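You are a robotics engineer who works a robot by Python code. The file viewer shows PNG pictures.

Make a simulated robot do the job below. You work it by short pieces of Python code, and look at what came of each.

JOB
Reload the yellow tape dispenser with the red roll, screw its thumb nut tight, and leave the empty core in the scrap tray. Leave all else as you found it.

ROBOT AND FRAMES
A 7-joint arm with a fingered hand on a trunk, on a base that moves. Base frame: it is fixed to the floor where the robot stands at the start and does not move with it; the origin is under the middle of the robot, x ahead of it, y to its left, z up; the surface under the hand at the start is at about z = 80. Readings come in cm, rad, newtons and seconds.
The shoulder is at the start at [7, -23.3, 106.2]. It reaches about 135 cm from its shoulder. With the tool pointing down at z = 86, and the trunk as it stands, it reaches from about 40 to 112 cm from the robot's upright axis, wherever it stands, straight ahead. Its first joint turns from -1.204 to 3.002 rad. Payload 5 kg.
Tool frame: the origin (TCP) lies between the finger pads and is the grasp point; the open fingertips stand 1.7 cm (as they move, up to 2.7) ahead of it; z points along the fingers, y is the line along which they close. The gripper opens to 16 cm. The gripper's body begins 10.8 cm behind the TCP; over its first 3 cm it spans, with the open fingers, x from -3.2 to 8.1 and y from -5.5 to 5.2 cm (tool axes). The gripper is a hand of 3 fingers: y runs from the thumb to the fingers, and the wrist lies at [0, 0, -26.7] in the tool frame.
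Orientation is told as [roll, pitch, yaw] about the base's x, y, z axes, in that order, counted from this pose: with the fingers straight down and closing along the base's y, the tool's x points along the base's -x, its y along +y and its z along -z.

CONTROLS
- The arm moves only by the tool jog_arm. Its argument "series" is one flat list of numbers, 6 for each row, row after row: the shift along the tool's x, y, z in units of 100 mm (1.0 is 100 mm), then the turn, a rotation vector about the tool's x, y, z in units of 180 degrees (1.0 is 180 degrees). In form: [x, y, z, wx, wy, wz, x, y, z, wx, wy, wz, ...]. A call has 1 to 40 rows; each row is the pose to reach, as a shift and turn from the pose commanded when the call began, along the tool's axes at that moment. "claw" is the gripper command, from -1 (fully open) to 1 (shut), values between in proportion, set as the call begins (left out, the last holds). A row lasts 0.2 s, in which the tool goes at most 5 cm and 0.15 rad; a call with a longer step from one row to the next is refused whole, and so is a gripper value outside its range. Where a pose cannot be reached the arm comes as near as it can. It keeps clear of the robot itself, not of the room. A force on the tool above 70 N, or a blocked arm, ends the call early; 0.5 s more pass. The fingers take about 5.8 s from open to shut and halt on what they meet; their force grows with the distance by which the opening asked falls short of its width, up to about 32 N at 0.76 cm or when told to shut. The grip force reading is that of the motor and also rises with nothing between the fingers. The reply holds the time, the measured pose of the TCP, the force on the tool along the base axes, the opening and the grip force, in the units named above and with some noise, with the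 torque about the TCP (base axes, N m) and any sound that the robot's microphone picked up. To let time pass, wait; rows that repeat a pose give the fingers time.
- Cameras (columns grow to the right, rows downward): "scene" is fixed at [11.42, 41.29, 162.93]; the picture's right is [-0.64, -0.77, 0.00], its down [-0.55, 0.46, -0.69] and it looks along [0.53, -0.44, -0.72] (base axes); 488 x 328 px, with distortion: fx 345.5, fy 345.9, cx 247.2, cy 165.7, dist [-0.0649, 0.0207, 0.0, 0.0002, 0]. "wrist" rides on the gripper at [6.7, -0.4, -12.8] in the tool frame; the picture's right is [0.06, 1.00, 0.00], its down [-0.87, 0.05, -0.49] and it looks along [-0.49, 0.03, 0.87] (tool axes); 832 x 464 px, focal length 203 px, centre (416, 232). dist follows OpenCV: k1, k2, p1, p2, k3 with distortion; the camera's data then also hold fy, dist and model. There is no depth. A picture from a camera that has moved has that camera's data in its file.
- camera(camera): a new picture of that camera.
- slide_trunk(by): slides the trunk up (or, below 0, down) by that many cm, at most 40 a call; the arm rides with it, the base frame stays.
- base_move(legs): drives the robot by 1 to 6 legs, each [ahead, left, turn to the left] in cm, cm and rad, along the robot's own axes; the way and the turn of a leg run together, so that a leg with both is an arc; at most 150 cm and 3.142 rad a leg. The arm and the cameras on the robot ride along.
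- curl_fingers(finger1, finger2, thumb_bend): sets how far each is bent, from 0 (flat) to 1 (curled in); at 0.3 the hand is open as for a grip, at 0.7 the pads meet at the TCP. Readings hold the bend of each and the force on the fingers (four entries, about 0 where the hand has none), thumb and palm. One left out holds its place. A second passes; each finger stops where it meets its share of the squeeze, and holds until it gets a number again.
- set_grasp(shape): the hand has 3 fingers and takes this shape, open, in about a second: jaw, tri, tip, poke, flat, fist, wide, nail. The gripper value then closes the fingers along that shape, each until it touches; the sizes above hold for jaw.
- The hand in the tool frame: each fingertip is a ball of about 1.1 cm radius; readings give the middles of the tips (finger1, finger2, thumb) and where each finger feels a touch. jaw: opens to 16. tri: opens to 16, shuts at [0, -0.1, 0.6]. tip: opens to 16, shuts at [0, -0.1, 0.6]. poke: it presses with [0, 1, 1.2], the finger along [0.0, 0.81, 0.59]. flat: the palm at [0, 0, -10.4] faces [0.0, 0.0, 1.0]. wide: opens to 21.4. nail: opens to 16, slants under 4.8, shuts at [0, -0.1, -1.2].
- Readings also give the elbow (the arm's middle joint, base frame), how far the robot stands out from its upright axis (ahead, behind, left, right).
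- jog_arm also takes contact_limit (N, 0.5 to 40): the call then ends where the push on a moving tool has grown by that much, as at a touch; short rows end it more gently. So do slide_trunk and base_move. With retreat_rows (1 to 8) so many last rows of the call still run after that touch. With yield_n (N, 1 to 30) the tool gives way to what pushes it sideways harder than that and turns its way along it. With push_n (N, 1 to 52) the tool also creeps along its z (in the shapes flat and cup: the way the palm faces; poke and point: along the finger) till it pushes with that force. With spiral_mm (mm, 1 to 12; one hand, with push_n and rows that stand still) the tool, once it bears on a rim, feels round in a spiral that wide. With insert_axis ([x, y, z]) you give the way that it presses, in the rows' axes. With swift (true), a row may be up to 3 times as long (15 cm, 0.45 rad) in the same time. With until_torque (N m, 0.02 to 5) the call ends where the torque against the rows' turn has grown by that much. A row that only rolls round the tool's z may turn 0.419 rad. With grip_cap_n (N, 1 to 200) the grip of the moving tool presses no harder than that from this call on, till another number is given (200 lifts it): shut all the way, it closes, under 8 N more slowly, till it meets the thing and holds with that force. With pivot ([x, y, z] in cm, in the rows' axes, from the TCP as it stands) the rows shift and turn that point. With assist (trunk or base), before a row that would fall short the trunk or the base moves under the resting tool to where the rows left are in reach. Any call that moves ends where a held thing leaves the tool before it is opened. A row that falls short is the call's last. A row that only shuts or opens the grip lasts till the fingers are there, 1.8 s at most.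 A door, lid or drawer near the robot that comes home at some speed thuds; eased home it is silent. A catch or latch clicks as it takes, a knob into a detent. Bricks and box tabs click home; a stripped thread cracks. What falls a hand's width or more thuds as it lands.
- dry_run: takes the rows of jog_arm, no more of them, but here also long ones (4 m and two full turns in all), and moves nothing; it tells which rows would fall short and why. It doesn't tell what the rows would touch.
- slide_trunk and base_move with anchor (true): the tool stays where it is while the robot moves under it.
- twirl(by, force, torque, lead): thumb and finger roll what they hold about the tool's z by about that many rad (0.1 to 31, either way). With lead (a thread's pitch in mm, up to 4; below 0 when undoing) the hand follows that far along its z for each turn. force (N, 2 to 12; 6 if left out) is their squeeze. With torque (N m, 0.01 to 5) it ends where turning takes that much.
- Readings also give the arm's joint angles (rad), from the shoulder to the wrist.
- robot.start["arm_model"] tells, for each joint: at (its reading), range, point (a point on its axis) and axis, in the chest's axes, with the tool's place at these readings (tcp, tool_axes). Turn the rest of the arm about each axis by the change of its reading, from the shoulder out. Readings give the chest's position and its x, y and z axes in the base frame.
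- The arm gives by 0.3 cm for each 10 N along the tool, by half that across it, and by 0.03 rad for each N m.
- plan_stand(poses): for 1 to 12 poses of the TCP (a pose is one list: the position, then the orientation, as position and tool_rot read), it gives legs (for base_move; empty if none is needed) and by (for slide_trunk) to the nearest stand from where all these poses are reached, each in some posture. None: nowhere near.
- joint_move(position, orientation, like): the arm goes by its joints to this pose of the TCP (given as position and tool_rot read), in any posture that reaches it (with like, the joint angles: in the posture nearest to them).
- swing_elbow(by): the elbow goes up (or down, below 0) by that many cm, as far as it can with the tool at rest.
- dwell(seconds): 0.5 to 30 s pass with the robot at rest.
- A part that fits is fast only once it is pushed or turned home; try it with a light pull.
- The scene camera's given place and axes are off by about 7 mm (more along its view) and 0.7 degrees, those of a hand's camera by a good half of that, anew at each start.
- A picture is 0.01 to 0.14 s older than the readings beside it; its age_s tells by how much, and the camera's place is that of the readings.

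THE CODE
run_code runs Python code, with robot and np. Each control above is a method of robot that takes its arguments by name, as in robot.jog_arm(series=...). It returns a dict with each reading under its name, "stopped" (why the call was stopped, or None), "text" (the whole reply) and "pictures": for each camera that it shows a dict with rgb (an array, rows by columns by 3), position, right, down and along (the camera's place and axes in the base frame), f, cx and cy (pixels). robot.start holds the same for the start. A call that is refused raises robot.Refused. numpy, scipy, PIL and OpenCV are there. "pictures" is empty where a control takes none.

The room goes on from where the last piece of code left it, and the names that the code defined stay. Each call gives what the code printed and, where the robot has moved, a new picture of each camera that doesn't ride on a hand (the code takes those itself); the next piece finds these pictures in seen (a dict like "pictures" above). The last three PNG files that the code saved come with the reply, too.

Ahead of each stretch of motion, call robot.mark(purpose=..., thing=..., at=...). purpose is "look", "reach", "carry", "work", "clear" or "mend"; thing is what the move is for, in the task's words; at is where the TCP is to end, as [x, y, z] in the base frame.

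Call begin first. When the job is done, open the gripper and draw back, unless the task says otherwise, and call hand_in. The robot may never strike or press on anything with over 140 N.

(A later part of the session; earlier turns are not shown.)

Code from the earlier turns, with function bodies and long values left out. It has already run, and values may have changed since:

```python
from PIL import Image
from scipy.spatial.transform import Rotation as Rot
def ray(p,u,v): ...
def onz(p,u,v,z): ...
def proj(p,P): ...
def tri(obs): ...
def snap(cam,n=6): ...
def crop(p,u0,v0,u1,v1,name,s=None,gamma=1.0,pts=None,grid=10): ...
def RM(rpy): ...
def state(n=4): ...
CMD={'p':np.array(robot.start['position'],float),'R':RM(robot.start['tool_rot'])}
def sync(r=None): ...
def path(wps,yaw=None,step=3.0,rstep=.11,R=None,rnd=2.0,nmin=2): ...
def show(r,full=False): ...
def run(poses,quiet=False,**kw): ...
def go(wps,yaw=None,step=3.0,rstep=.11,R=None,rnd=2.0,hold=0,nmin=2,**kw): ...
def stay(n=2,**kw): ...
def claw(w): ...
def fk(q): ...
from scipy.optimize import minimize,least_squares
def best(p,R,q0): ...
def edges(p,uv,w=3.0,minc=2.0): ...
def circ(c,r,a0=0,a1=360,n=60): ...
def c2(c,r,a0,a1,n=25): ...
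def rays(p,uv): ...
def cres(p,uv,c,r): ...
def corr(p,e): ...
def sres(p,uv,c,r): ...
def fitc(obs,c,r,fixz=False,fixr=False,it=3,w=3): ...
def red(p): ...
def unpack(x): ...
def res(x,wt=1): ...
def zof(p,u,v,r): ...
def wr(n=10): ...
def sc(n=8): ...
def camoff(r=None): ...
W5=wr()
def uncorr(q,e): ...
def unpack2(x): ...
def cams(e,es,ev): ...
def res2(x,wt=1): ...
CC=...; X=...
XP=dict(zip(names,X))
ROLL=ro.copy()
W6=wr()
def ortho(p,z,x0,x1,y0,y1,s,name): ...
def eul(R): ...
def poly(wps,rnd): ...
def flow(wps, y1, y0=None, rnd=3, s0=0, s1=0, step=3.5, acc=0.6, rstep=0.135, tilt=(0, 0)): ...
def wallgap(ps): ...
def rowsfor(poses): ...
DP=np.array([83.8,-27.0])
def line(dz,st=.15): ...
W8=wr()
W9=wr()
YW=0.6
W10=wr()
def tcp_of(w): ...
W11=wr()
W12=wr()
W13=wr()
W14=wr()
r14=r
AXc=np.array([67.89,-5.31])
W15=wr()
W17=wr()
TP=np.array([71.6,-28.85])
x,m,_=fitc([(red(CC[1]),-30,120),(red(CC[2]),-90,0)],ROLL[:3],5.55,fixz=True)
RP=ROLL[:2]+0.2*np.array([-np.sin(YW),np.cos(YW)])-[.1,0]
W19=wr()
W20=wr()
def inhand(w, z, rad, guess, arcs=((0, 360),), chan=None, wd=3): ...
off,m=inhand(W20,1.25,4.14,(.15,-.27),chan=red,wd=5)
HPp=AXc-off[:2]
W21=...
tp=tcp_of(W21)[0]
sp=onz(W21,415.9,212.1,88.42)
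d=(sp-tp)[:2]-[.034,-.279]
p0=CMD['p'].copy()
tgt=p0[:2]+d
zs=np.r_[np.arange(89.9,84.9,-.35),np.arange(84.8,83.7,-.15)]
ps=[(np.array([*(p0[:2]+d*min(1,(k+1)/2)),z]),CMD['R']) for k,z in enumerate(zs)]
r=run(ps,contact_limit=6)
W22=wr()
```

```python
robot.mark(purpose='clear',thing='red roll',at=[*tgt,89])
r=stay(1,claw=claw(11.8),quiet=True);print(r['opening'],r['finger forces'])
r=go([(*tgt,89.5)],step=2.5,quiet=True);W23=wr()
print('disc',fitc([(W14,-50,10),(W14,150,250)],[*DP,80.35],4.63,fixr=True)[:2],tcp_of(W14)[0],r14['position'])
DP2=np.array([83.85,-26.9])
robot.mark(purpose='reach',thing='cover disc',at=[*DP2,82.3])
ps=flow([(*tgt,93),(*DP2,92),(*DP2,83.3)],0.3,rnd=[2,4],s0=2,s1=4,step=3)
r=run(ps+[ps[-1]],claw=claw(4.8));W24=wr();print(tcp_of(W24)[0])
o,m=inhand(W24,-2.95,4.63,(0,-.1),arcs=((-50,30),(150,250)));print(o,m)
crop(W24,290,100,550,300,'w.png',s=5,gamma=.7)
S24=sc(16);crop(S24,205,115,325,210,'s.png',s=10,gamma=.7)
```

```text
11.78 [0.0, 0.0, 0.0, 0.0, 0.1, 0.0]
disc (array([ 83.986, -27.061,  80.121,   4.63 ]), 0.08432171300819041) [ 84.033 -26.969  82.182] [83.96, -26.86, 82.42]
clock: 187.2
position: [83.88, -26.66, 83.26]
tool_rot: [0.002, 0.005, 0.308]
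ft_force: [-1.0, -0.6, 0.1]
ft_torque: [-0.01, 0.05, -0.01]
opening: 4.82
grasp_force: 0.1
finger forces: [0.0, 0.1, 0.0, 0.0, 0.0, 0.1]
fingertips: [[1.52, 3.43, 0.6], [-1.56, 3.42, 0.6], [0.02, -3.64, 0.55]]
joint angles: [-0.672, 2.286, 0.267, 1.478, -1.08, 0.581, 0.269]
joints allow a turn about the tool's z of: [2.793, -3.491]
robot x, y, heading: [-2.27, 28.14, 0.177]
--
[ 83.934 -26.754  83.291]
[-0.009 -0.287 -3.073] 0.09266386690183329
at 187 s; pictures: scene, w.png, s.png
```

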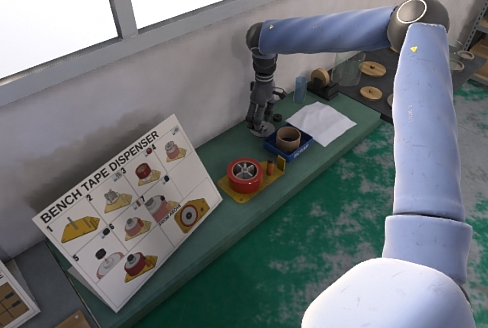

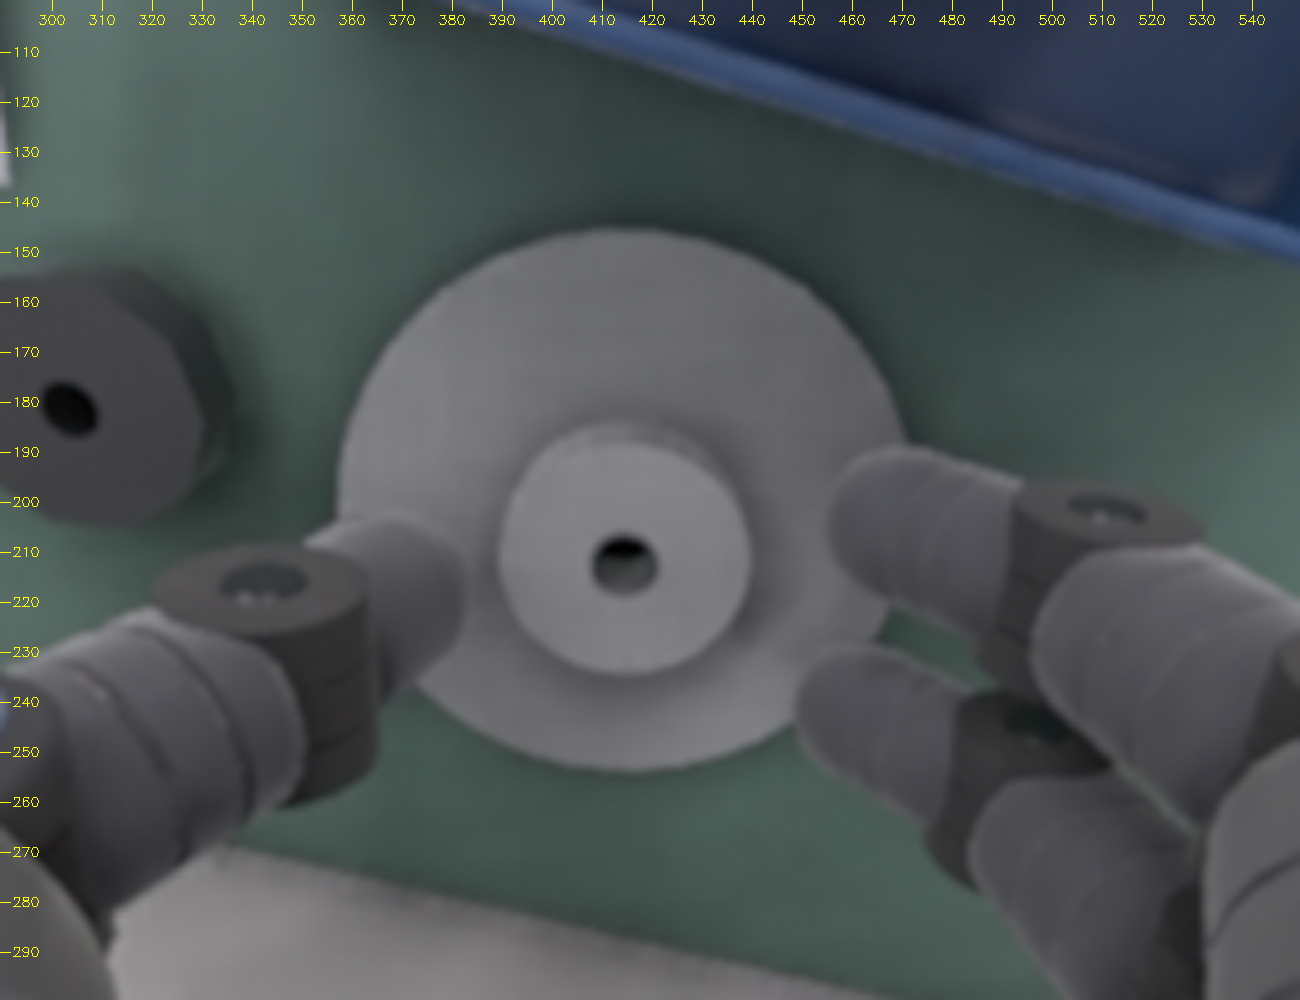

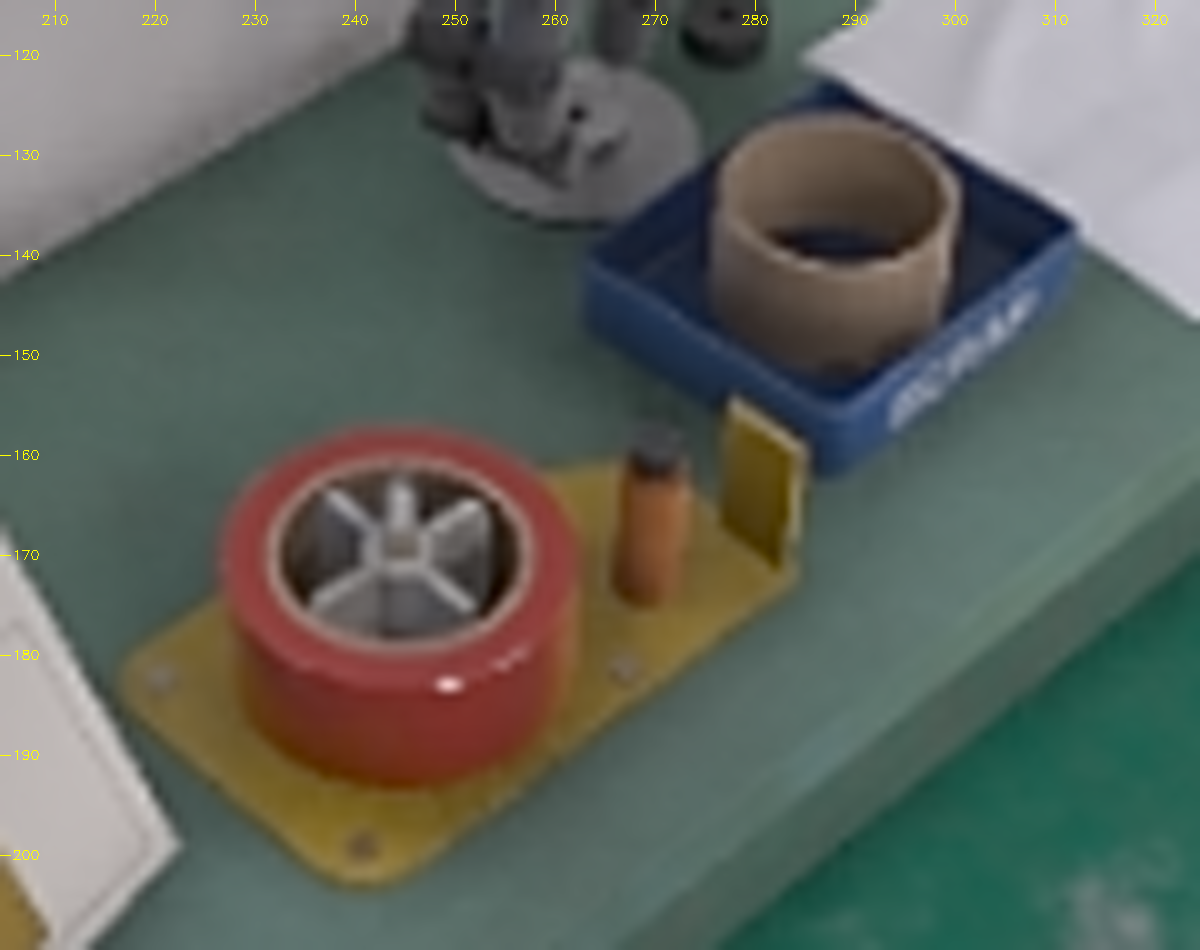

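```python
d=o[:2]-[-.03,-.1]
ps=[(CMD['p']+[*(d*min(1,k/3)),-.16*k],CMD['R']) for k in range(1,11)];tg=ps[-1][0][:2].copy()
r=run(ps,contact_limit=2,quiet=True);CMD['p'][:2]=tg;print(r['stopped'],r['position'],r['finger forces'])
r=stay(3,claw=1,grip_cap_n=10);W25=wr()
od,m=inhand(W25,-2.05,4.63,(0,-.1),arcs=((-30,40),(150,250)));print(od,m)
tz=[t[2] for t in r['touch'] if t is not None and not isinstance(t,str)];print(tz)
if len(tz)==3 and max(tz)<.95 and 2.7<r['opening']<3.1:
    odw=Rot.from_euler('z',YW-.3).apply(od);HPd=AXc-odw[:2]-[.06,.04]
    robot.mark(purpose='carry',thing='cover disc (back on the spindle)',at=[*HPd,88.05])
    ps=flow([(*tg,93),(*HPd,94.5),(*HPd,91.5)],YW,rnd=[4,2],s0=3,s1=3,step=3,acc=.5)
    r=run(ps+[ps[-1]]);W26=wr();print(tcp_of(W26)[0])
    crop(W26,300,80,520,280,'w.png',s=6,gamma=.7,pts=proj(W26,np.vstack([circ([*AXc,88.42],.33,n=12),X])))
```

```text
stopped in row 8: the force on the tool changed by as much as was asked; the commanded pose now lies on the row's line, as far along as the tool got [84.08, -26.9, 82.25] [0.0, 0.0, 0.1, 0.0, 0.4, 0.1]
clock: 191.0
position: [84.07, -26.89, 82.24]
tool_rot: [0.002, 0.005, 0.308]
ft_force: [0.0, -0.1, -0.5]
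mean force: [-0.2, 0.05, 0.7]
ft_torque: [0.02, 0.0, 0.01]
opening: 2.92
grasp_force: 10.2
finger forces: [4.6, 3.2, 0.0, 0.0, 7.4, 0.0]
fingertips: [[1.53, 2.35, 0.59], [-1.48, 2.34, 0.69], [0.04, -2.46, 0.38]]
touch: [[1.08, 1.75, 0.78], [-0.91, 1.78, 0.77], [-0.17, -1.53, 0.64]]
joint angles: [-0.684, 2.281, 0.265, 1.477, -1.07, 0.572, 0.271]
joints allow a turn about the tool's z of: [2.793, -3.491]
robot x, y, heading: [-2.27, 28.14, 0.177]
--
[-0.118  0.189 -2.056] 0.08893319158292373
[0.78, 0.77, 0.64]
clock: 195.1
position: [68.12, -5.28, 91.56]
tool_rot: [0.003, -0.006, 0.596]
ft_force: [0.2, 0.5, -0.6]
ft_torque: [0.0, 0.04, 0.0]
opening: 2.91
grasp_force: 10.1
finger forces: [4.6, 3.3, 0.0, 0.0, 7.5, 0.0]
fingertips: [[1.53, 2.35, 0.59], [-1.48, 2.34, 0.69], [0.04, -2.46, 0.38]]
touch: [[1.12, 1.7, 0.8], [-0.98, 1.86, 0.83], [-0.08, -1.67, 0.68]]
joint angles: [-0.407, 2.313, 0.401, 2.037, -1.124, 0.529, 0.475]
joints allow a turn about the tool's z of: [2.443, -3.491]
robot x, y, heading: [-2.27, 28.14, 0.177]
--
[68.286 -5.286 91.524]
at 195 s; pictures: scene, w.png
```

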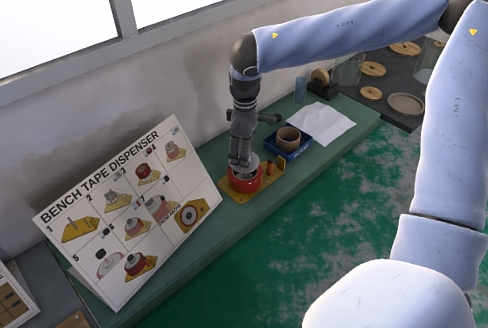

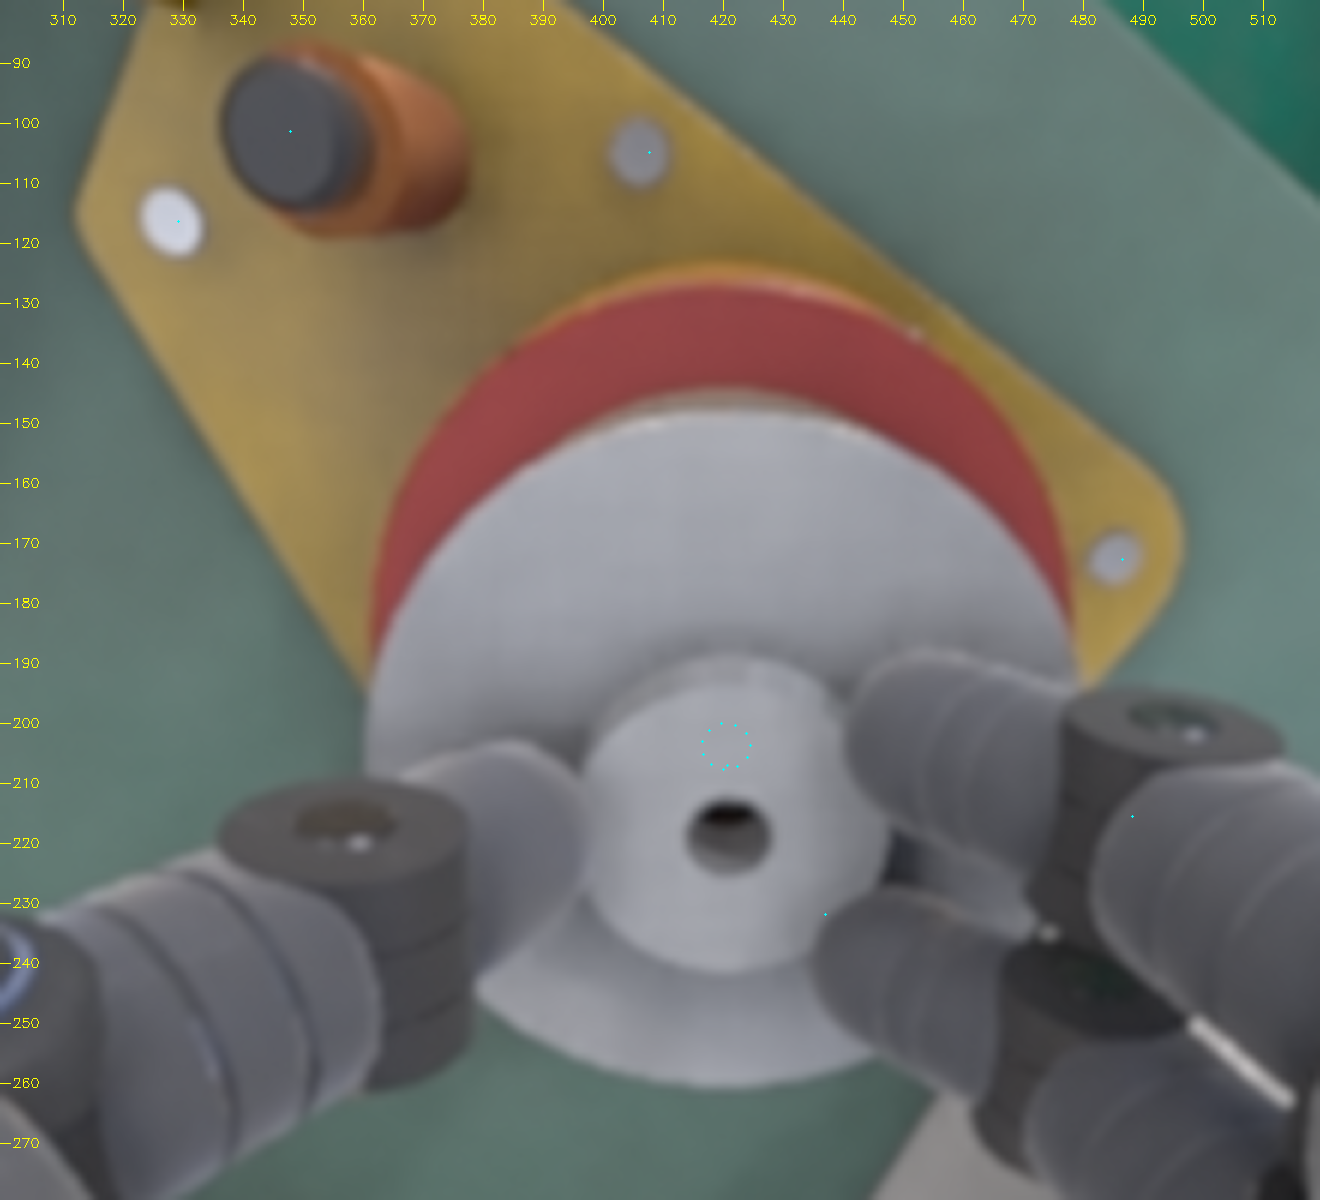

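```python
from scipy.ndimage import label
def screw(w,P):
    u,v=proj(w,P)[0];rad=0.5*w['f']/((P-w['position'])@w['along'])
    if not(15<u<815 and 15<v<450): return None
    a=w['rgb'];ch=a[:,:,2]/(a[:,:,0]+1)
    VV,UU=np.mgrid[:464,:832]
    for it in range(3):
        D=np.hypot(UU-u,VV-v);ring=(D>rad*1.45+1)&(D<rad*1.45+2.5);ins=D<rad*1.45+1
        bg=np.median(ch[ring]);fg=np.median(ch[D<rad*.5])
        if fg-bg<.25 or bg>.7: return None
        wt=np.clip(((ch-bg)/(fg-bg)-.3)/.4,0,1)
        if it==2 and wt[ring].mean()>.03: return None
        wt=wt*ins;u=(wt*UU).sum()/wt.sum();v=(wt*VV).sum()/wt.sum()
    return np.array([u,v])
def locate(w,extra=()):
    obs=[(XP[n],screw(w,XP[n])) for n in ('s1','s2','s3','s4')];obs=[o for o in obs if o[1] is not None]+list(extra)
    def mk(x):
        q=corr(w,x);q['cx']=w['cx'];q['cy']=w['cy'];return q
    f=lambda x:np.r_[x[:3]/.12,x[3:]/.002,np.concatenate([(proj(mk(x),P)[0]-uv)/.2 for P,uv in obs])]
    s=least_squares(f,np.zeros(6));return mk(s.x),len(obs),np.abs(s.fun[6:]).max()*.2
for nm,w,uv in [('10',W10,(418.3,221.7)),('11',W11,(417.7,227.8)),('15',W15,(419,254.7)),('17',W17,(417.2,223.5)),('21',W21,(415.9,212.1))]:
    q,n,m=locate(w);print(nm,n,m,onz(q,*uv,88.42),tcp_of(q)[0])
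for nm,w,uv in [('11',W11,(416.8,218.2)),('12',W12,(416.6,218.3)),('26',W26,(420.9,218.8))]:
    q,n,m=locate(w);tp=tcp_of(q)[0];o_,m2=inhand(q,-2.05,4.63,(0,0),arcs=((-30,60),(165,260)),wd=5)
    print(nm,n,m,'tcp',tp,'hole',onz(q,*uv,tp[2]-.85),'disc',tp+o_,m2)
```

```text
10 3 0.1591475625428984 [67.93  -5.273 88.42 ] [68.053 -5.221 88.773]
11 2 0.04977806184928113 [67.902 -5.252 88.42 ] [67.946 -5.207 88.017]
15 1 0.016699528463618662 [67.909 -5.238 88.42 ] [67.963 -5.262 85.064]
17 3 0.20243957987480599 [67.949 -5.277 88.42 ] [67.988 -5.195 88.594]
21 3 0.1075728363730093 [67.918 -5.224 88.42 ] [67.982 -4.99  90.245]
11 2 0.04977806184928113 tcp [67.946 -5.207 88.017] hole [67.868 -5.36  87.167] disc [67.925 -5.322 85.947] 0.10562355223109327
12 3 0.11620688013766767 tcp [67.923 -5.217 90.404] hole [67.86  -5.375 89.554] disc [67.881 -5.297 88.317] 0.12823239336453568
26 3 0.138711474436775 tcp [68.198 -5.186 91.619] hole [67.977 -5.076 90.769] disc [68.011 -5.072 89.64 ] 0.12528652134931564
at 195 s; pictures: none, as the robot has not moved
```

```python
SP=np.array([67.92,-5.255]);d=np.array([-.08,-.18]);p0=CMD['p'].copy();tg=p0[:2]+d
zs=np.r_[91.4,91.25,91.1,90.95,90.8,90.6,90.4,np.arange(90.1,88.5,-.3),np.arange(88.4,87.5,-.15)]
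ps=[(np.array([*(p0[:2]+d*min(1,(k+1)/2)),z]),CMD['R']) for k,z in enumerate(zs)]
r=run(ps,contact_limit=2.5);CMD['p'][:2]=tg
W27=wr();print(tcp_of(locate(W27)[0])[0])
crop(W27,300,80,520,280,'w.png',s=6,gamma=.7)
```

```text
clock: 198.6
position: [68.15, -5.43, 88.61]
tool_rot: [0.005, -0.006, 0.596]
ft_force: [-0.6, 0.9, 0.0]
ft_torque: [0.05, 0.03, 0.01]
opening: 2.83
grasp_force: 9.9
finger forces: [5.9, 3.1, 0.1, 0.0, 6.2, 0.0]
fingertips: [[1.53, 2.35, 0.59], [-1.54, 2.26, 0.57], [0.09, -2.65, 0.49]]
touch: [[1.19, 1.77, 0.75], [-0.93, 1.76, 0.75], [-0.09, -1.74, 0.8]]
joint angles: [-0.44, 2.297, 0.391, 2.049, -1.096, 0.485, 0.485]
joints allow a turn about the tool's z of: [2.443, -3.491]
robot x, y, heading: [-2.27, 28.14, 0.177]
stopped in row 15: the force on the tool changed by as much as was asked; the commanded pose now lies on the row's line, as far along as the tool got
--
[68.162 -5.448 88.724]
at 199 s; pictures: scene, w.png
```

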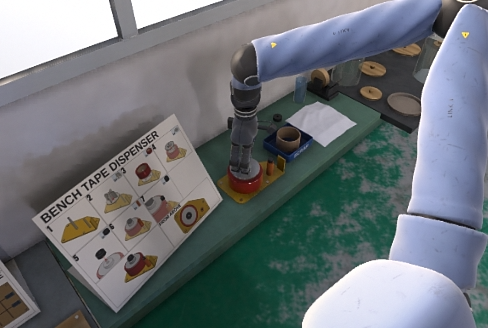

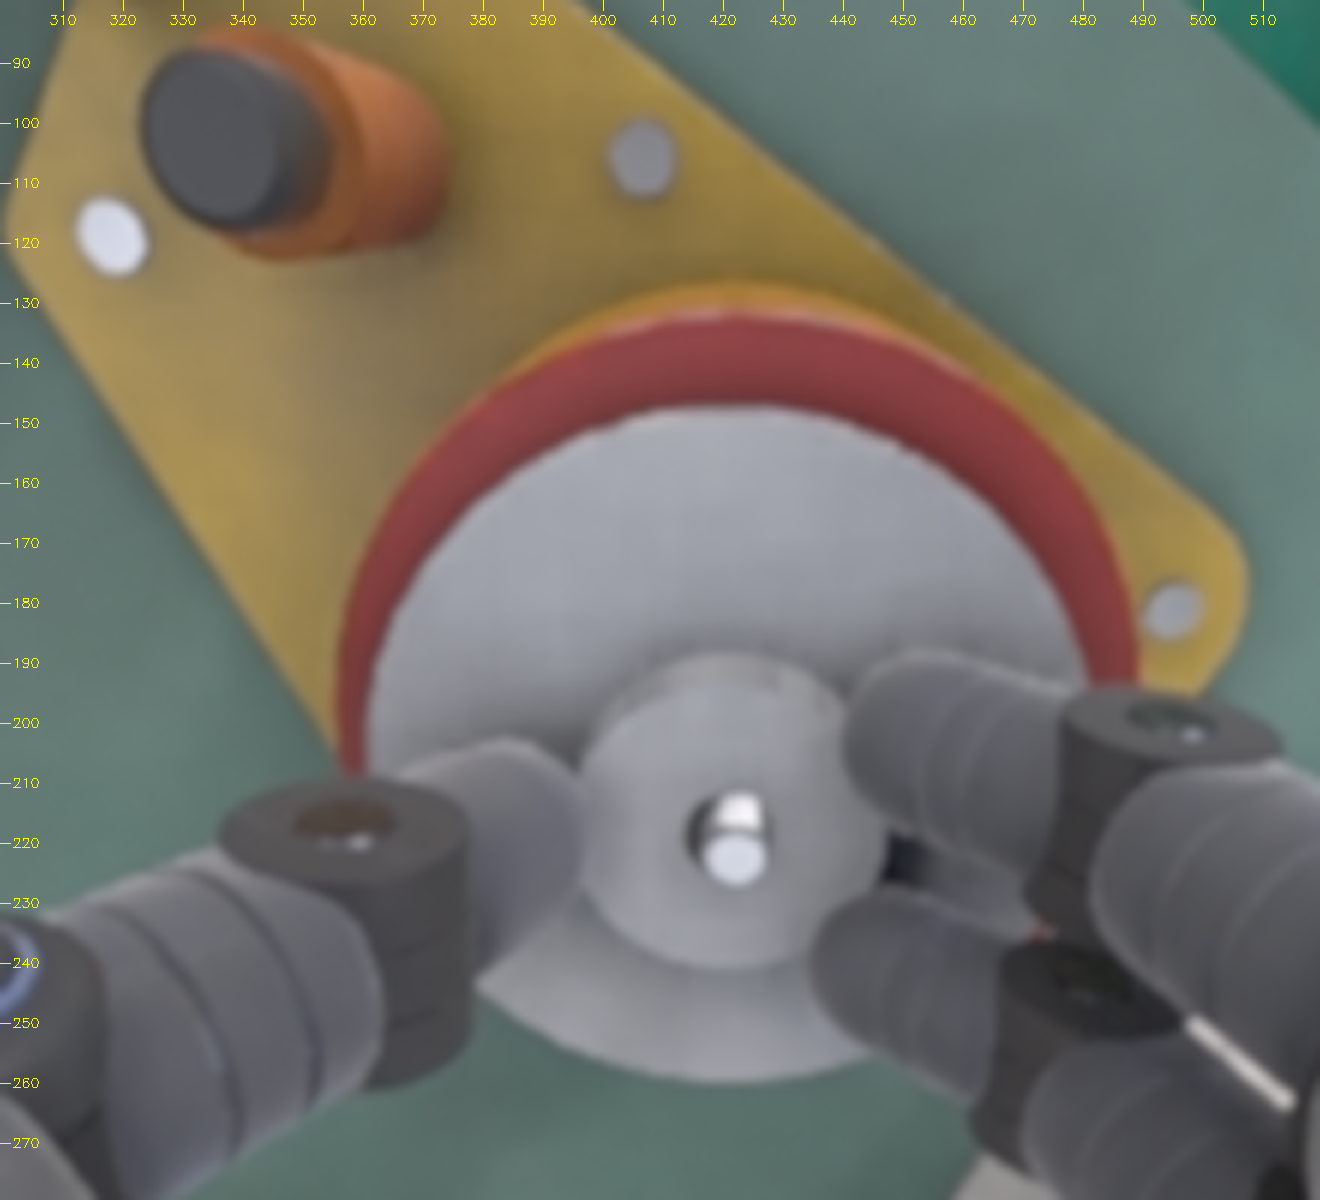

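```python
d=(CMD['R']@[0.0,0.1,0])[:2];p0=CMD['p'].copy();tg=p0[:2]+d
ps=[(np.array([*tg,p0[2]+.03]),CMD['R'])]+[(np.array([*tg,p0[2]-.12*k]),CMD['R']) for k in range(0,11)]
r=run(ps,contact_limit=3);CMD['p'][:2]=tg
W28=wr();q=locate(W28)[0];tp=tcp_of(q)[0];print(tp,tp+inhand(q,-2.05,4.63,(-.15,.1),arcs=((-30,60),(165,260)),wd=5)[0])
crop(W28,300,80,520,280,'w.png',s=6,gamma=.7)
```

```text
clock: 201.3
position: [68.12, -5.44, 88.05]
tool_rot: [0.003, -0.006, 0.596]
ft_force: [-0.7, 0.5, 1.7]
ft_torque: [0.01, 0.02, -0.04]
opening: 2.82
grasp_force: 10.3
finger forces: [5.5, 3.4, 0.0, 0.0, 7.7, 0.0]
fingertips: [[1.53, 2.35, 0.59], [-1.54, 2.26, 0.57], [0.09, -2.65, 0.49]]
touch: [[1.11, 1.71, 0.7], [-0.91, 1.64, 0.8], [-0.14, -1.72, 0.8]]
joint angles: [-0.449, 2.295, 0.389, 2.054, -1.089, 0.473, 0.49]
joints allow a turn about the tool's z of: [2.443, -3.491]
robot x, y, heading: [-2.27, 28.14, 0.177]
stopped in row 11: the force on the tool changed by as much as was asked; the commanded pose now lies on the row's line, as far along as the tool got
--
[68.121 -5.369 88.06 ] [67.94  -5.249 86.019]
at 201 s; pictures: scene, w.png
```

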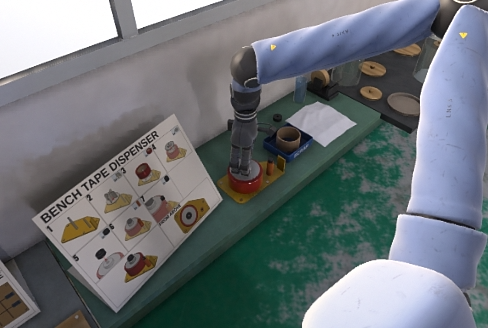

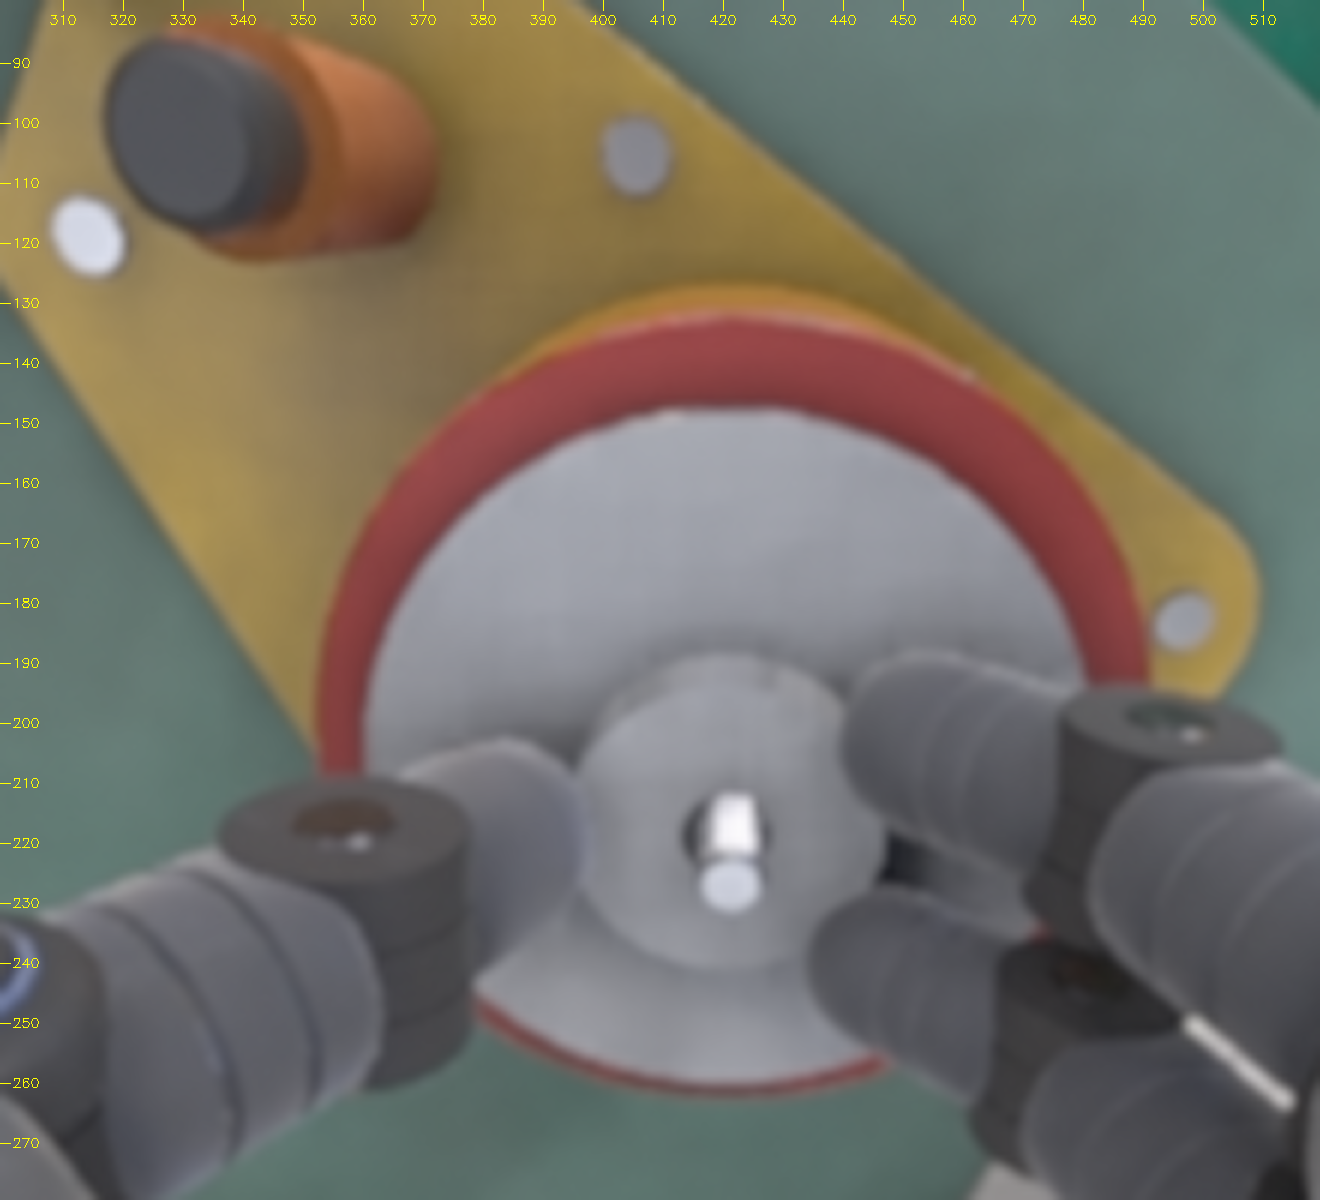

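```python
robot.mark(purpose='clear',thing='cover disc',at=[*tg,88.1])
r=stay(1,claw=claw(4.8),quiet=True);W29=wr();q=locate(W29)[0];tp=tcp_of(q)[0]
print('disc',tp+inhand(q,-2.05,4.63,(-.15,.1),arcs=((-30,60),(165,260)),wd=4)[0])
crop(W29,350,150,490,280,'w2.png',s=8,gamma=.7)
n1=onz(W9,416.7,225.4,81.5);n2=onz(W24,303.5,181.5,81.5);n3=onz(W13,299,186.8,81.5);print(n1,n2,n3,tcp_of(W9)[0])
NP2=np.array([84.3,-34.98])
robot.mark(purpose='reach',thing='thumb nut',at=[*NP2,81.8])
ps=flow([(*tg,93),(*NP2,92),(*NP2,82.8)],0.3,rnd=[2.5,4],s0=2,s1=4,step=3)
r=run(ps+[ps[-1]]);W30=wr();tp=tcp_of(W30)[0];print(tp)
def blob(w,uv,rad=7,dark=True):
    g=w['rgb'].mean(2);VV,UU=np.mgrid[:464,:832];u,v=uv
    for it in range(5):
        D=np.hypot(UU-u,VV-v);rr=rad+(4 if it<2 else 0);bg=np.median(g[(D>rr)&(D<rr+3)]);fg=np.percentile(g[D<rr],5)
        wt=np.clip(((g-bg)/(fg-bg)-.2)/.4,0,1)*(D<rr);u=(wt*UU).sum()/wt.sum();v=(wt*VV).sum()/wt.sum()
    return np.array([u,v])
h=blob(W30,(418,219));print(h,onz(W30,*h,81.5)-tp, blob(W9,(417,225)),blob(W8,(417,225)),blob(W6,(417,225)),blob(W5,(417,225)))
crop(W30,330,150,510,290,'w.png',s=7,gamma=.7,pts=[h])
```

```text
disc [67.923 -5.257 85.987]
[ 84.541 -34.853  81.5  ] [ 84.467 -35.181  81.5  ] [ 84.474 -35.174  81.5  ] [ 84.344 -34.843  81.888]
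clock: 207.2
position: [84.51, -34.81, 82.63]
tool_rot: [-0.002, 0.002, 0.298]
ft_force: [0.7, -0.2, 1.3]
ft_torque: [-0.02, -0.01, 0.0]
opening: 4.73
grasp_force: 0.0
finger forces: [0.0, 0.0, 0.0, 0.0, 0.0, 0.0]
fingertips: [[1.45, 3.32, 0.57], [-1.51, 3.4, 0.62], [-0.05, -3.62, 0.53]]
joint angles: [-0.681, 2.267, 0.185, 1.354, -1.063, 0.63, 0.145]
joints allow a turn about the tool's z of: [2.967, -3.491]
robot x, y, heading: [-2.27, 28.14, 0.177]
--
[ 84.568 -34.764  82.67 ]
[415.623 217.321] [-0.011 -0.179 -1.17 ] [416.75  225.463] [418.053 225.894] [416.663 225.368] [418.654 225.07 ]
at 207 s; pictures: scene, w2.png, w.png
```

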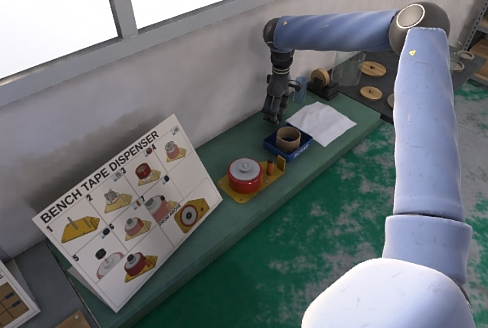

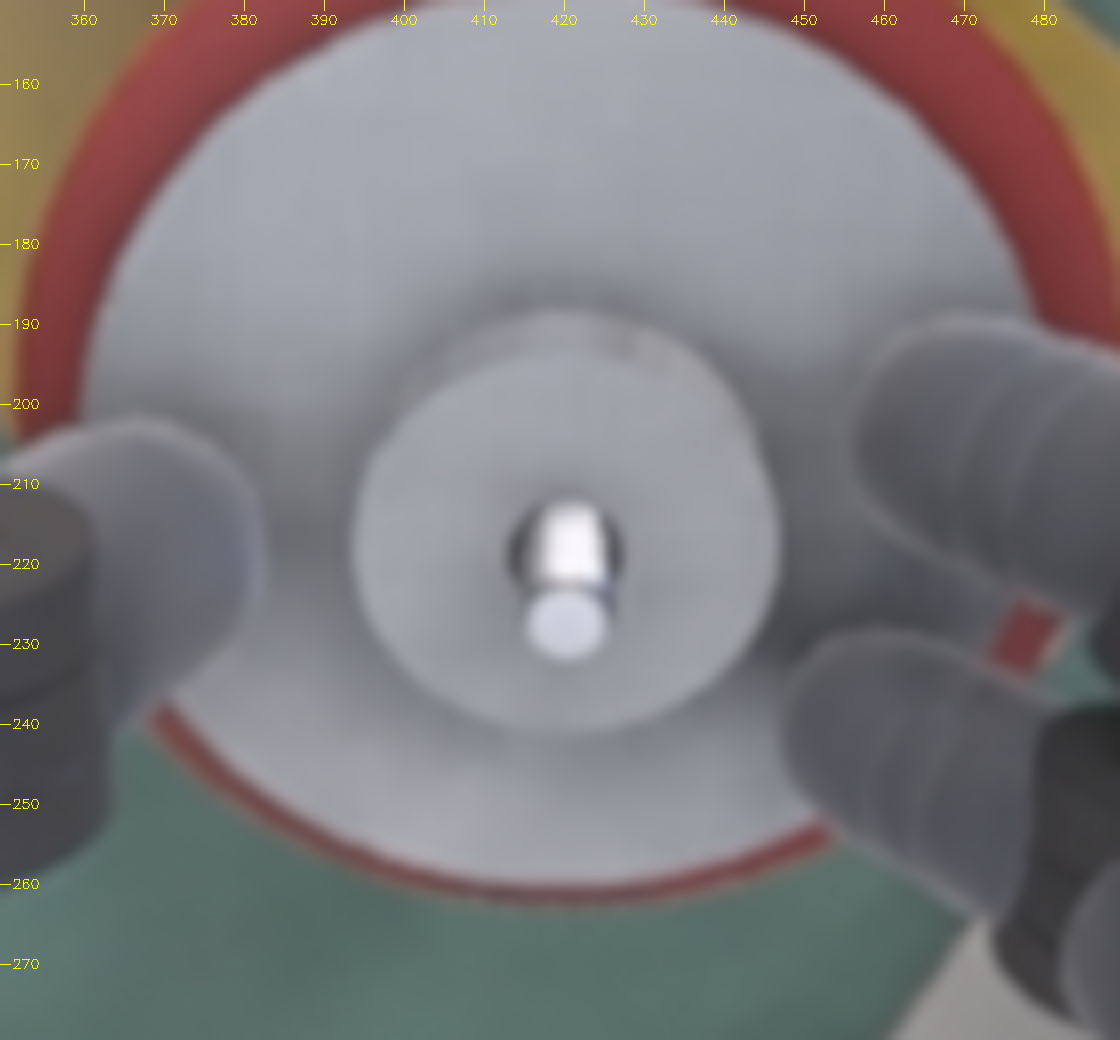

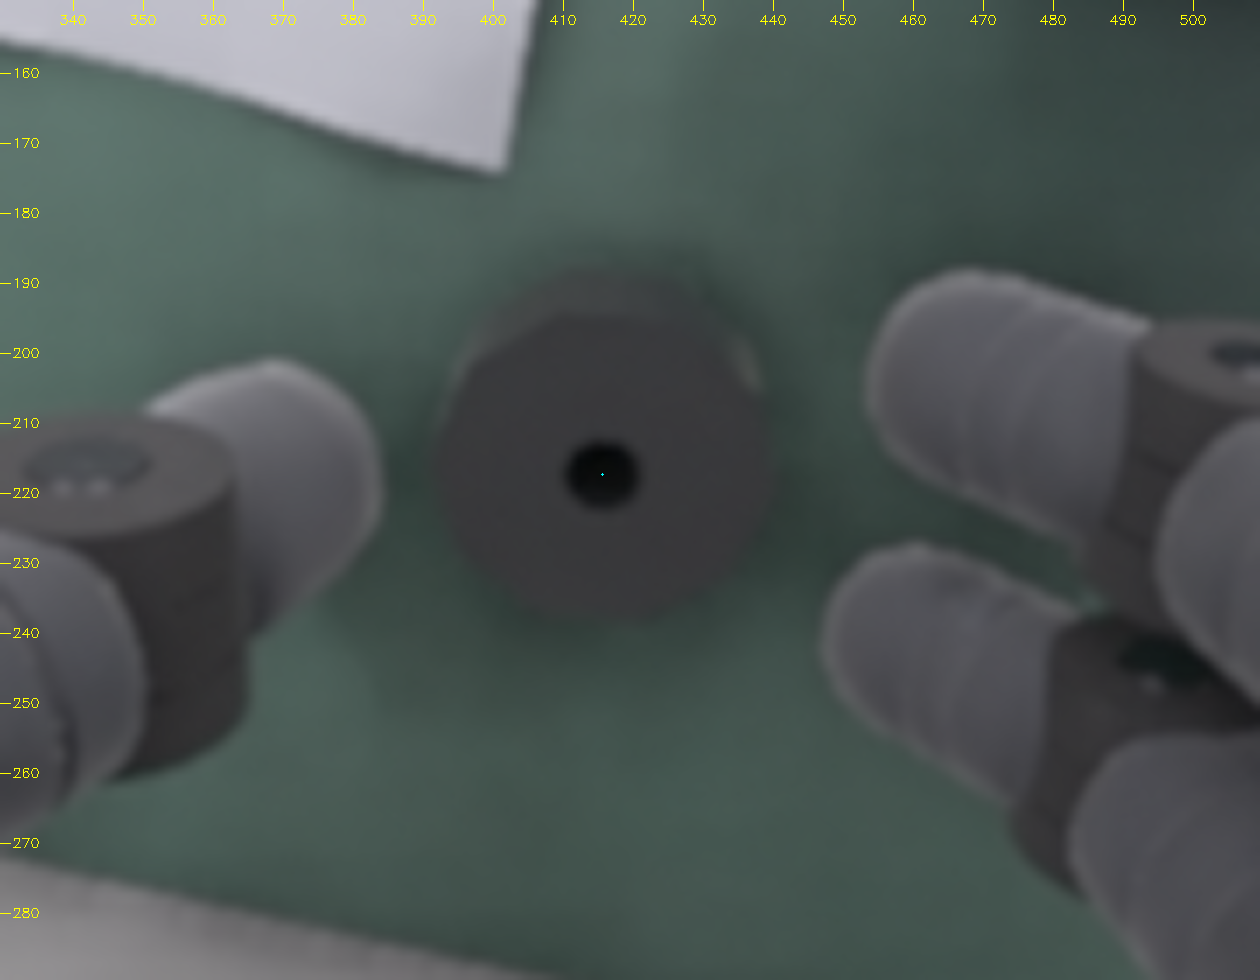

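```python
d=np.array([-.03,-.16])
ps=[(CMD['p']+[*(d*min(1,k/3)),-.15*k],CMD['R']) for k in range(1,10)];tg=ps[-1][0][:2].copy()
r=run(ps,contact_limit=2,quiet=True);CMD['p'][:2]=tg;print(r['stopped'],r['position'],r['finger forces'])
r=stay(3,claw=1,grip_cap_n=10);W31=wr();tp=tcp_of(W31)[0]
h=blob(W31,(417,225));on=onz(W31,*h,tp[2]-.2)-tp;print(h,on)
YN=1.75
if 2.3<r['opening']<2.9 and np.linalg.norm(on[:2])<.4:
    HPn=SP-Rot.from_euler('z',YN-.3).apply(on)[:2]-[.2,.12]
    ps=flow([(*tg,93),(*HPn,94),(*HPn,91.0)],YN,rnd=[4,2],s0=14,s1=3,step=3,acc=.5)
    t=robot.dry_run(series=rowsfor(ps))['text'];print(t,wallgap(ps))
    if t.startswith('every') and wallgap(ps)>2:
        robot.mark(purpose='carry',thing='thumb nut (onto the spindle)',at=[*SP,89.7])
        r=run(ps+[ps[-1]]);W32=wr();print(tcp_of(W32)[0])
        crop(W32,300,80,540,290,'w.png',s=6,gamma=.7,pts=proj(W32,X))
```

```text
stopped in row 8: the force on the tool changed by as much as was asked; the commanded pose now lies on the row's line, as far along as the tool got [84.43, -35.04, 81.96] [0.0, 0.3, 0.1, 0.0, 0.2, 0.0]
clock: 211.1
position: [84.41, -34.99, 81.97]
tool_rot: [-0.002, 0.002, 0.298]
ft_force: [-0.3, 0.6, 0.2]
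mean force: [0.16, -0.12, 0.7]
ft_torque: [0.05, 0.0, 0.01]
opening: 2.53
grasp_force: 7.1
finger forces: [3.9, 2.8, 0.0, 0.0, 6.9, 0.0]
fingertips: [[1.49, 2.55, 0.62], [-1.53, 2.27, 0.65], [0.04, -2.28, 0.5]]
touch: [[1.04, 1.84, 0.6], [-0.99, 1.69, 0.52], [0.0, -1.4, 0.49]]
joint angles: [-0.691, 2.262, 0.185, 1.354, -1.054, 0.625, 0.148]
joints allow a turn about the tool's z of: [2.967, -3.491]
robot x, y, heading: [-2.27, 28.14, 0.177]
--
[423.156 224.215] [-0.143  0.341 -0.2  ]
every row is in reach
fingertips at the last pose, as now bent (base frame): [[66.0, -7.1, 90.3], [65.7, -4.1, 90.3], [70.5, -4.7, 90.4]] 3.3609312144949826
clock: 216.1
position: [68.15, -5.09, 90.89]
tool_rot: [0.001, -0.003, 1.751]
ft_force: [0.6, -0.4, -0.6]
ft_torque: [0.01, -0.01, 0.0]
opening: 2.52
grasp_force: 9.7
finger forces: [5.3, 3.9, 0.0, 0.1, 9.6, 0.1]
fingertips: [[1.49, 2.55, 0.62], [-1.53, 2.27, 0.65], [0.04, -2.28, 0.5]]
touch: [[1.04, 1.76, 0.54], [-1.05, 1.65, 0.62], [0.02, -1.39, 0.44]]
joint angles: [-0.401, 2.347, 0.356, 2.039, -1.07, 0.538, -0.665]
joints allow a turn about the tool's z of: [3.665, -2.269]
robot x, y, heading: [-2.27, 28.14, 0.177]
--
[68.276 -5.133 90.938]
at 216 s; pictures: scene, w.png
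```

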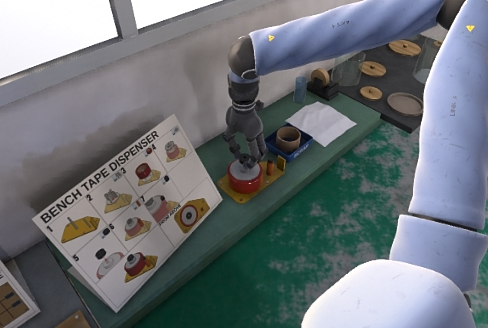

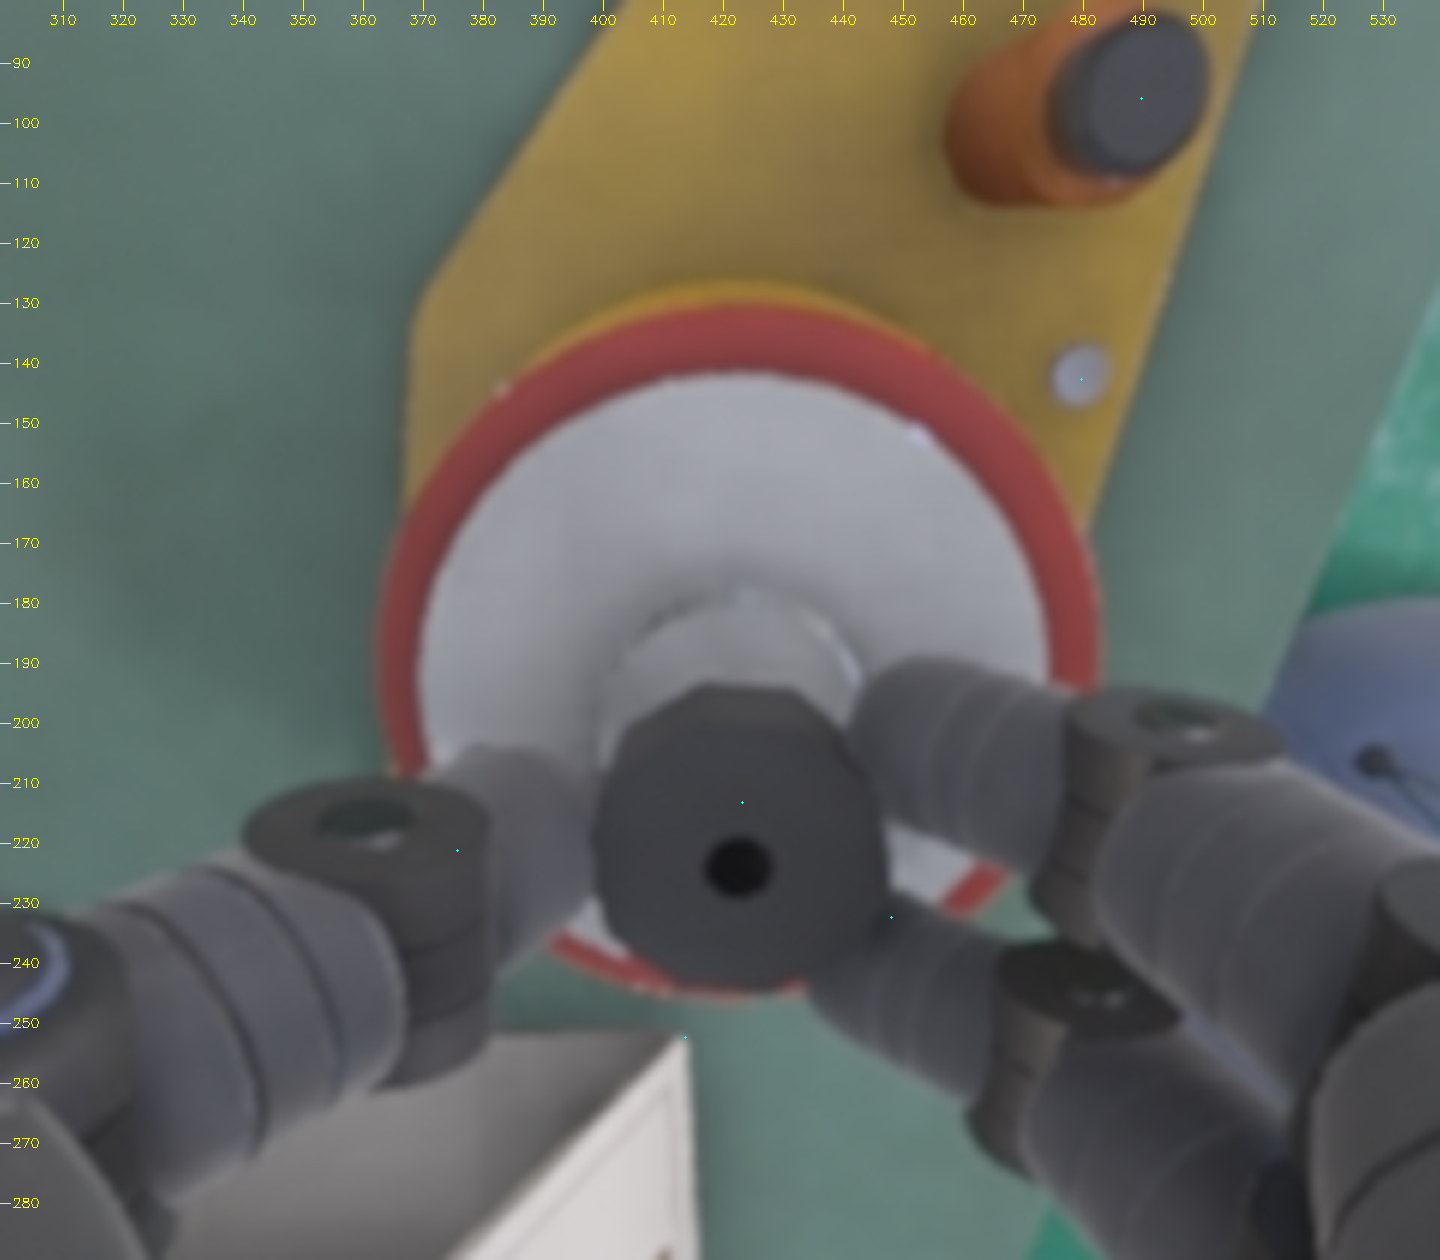

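```python
q,n,m=locate(W32);tp,Rw=tcp_of(q);print(n,m,tp)
xd,m,_=fitc([(red(q),170,370)],[*SP,85.98],4.63,fixz=True);print('disc',xd,m)
q29=locate(W29)[0];print('disc29',fitc([(red(q29),120,300),(red(q29),10,60)],[*SP,85.98],4.63,fixz=True)[:2],onz(q29,420.3,227.5,88.42))
h=blob(W32,(422,224));print(h)
for dz in (.15,.27,.4): print(dz,onz(q,*h,tp[2]-dz),Rw.T@(onz(q,*h,tp[2]-dz)-tp))
for w in (W6,W8,W9):
    t_,R_=tcp_of(w);print([R_.T@(onz(w,*blob(w,(417,225)),t_[2]-dz)-t_) for dz in (.1,.2)])
# heights of the hand at release and at re-grip, from the paper's corner
crop(W9,380,155,460,255,'a.png',s=10,gamma=.55);crop(W31,380,155,460,255,'b.png',s=10,gamma=.55)
Image.fromarray(np.hstack([np.array(Image.open('a.png')),np.array(Image.open('b.png'))])).save('a.png')
import os;os.remove('b.png')
```

```text
2 0.25572024702705676 [68.237 -5.062 90.972]
disc [67.932 -5.246 85.98   4.668] 0.06714839258088424
disc29 (array([68.046, -5.134, 85.98 ,  4.802]), 0.23537810632441214) [67.908 -5.277 88.42 ]
[422.634 224.169]
0.15 [67.924 -5.184 90.822] [0.064 0.328 0.15 ]
0.27 [67.906 -5.123 90.702] [0.002 0.336 0.271]
0.4 [67.885 -5.057 90.572] [-0.067  0.344  0.401]
[array([-0.031, -0.078,  0.101]), array([-0.084, -0.075,  0.201])]
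[array([-0.065,  0.021,  0.1  ]), array([-0.118,  0.024,  0.2  ])]
[array([-0.037, -0.071,  0.1  ]), array([-0.091, -0.068,  0.2  ])]
at 216 s; pictures: a.png
```

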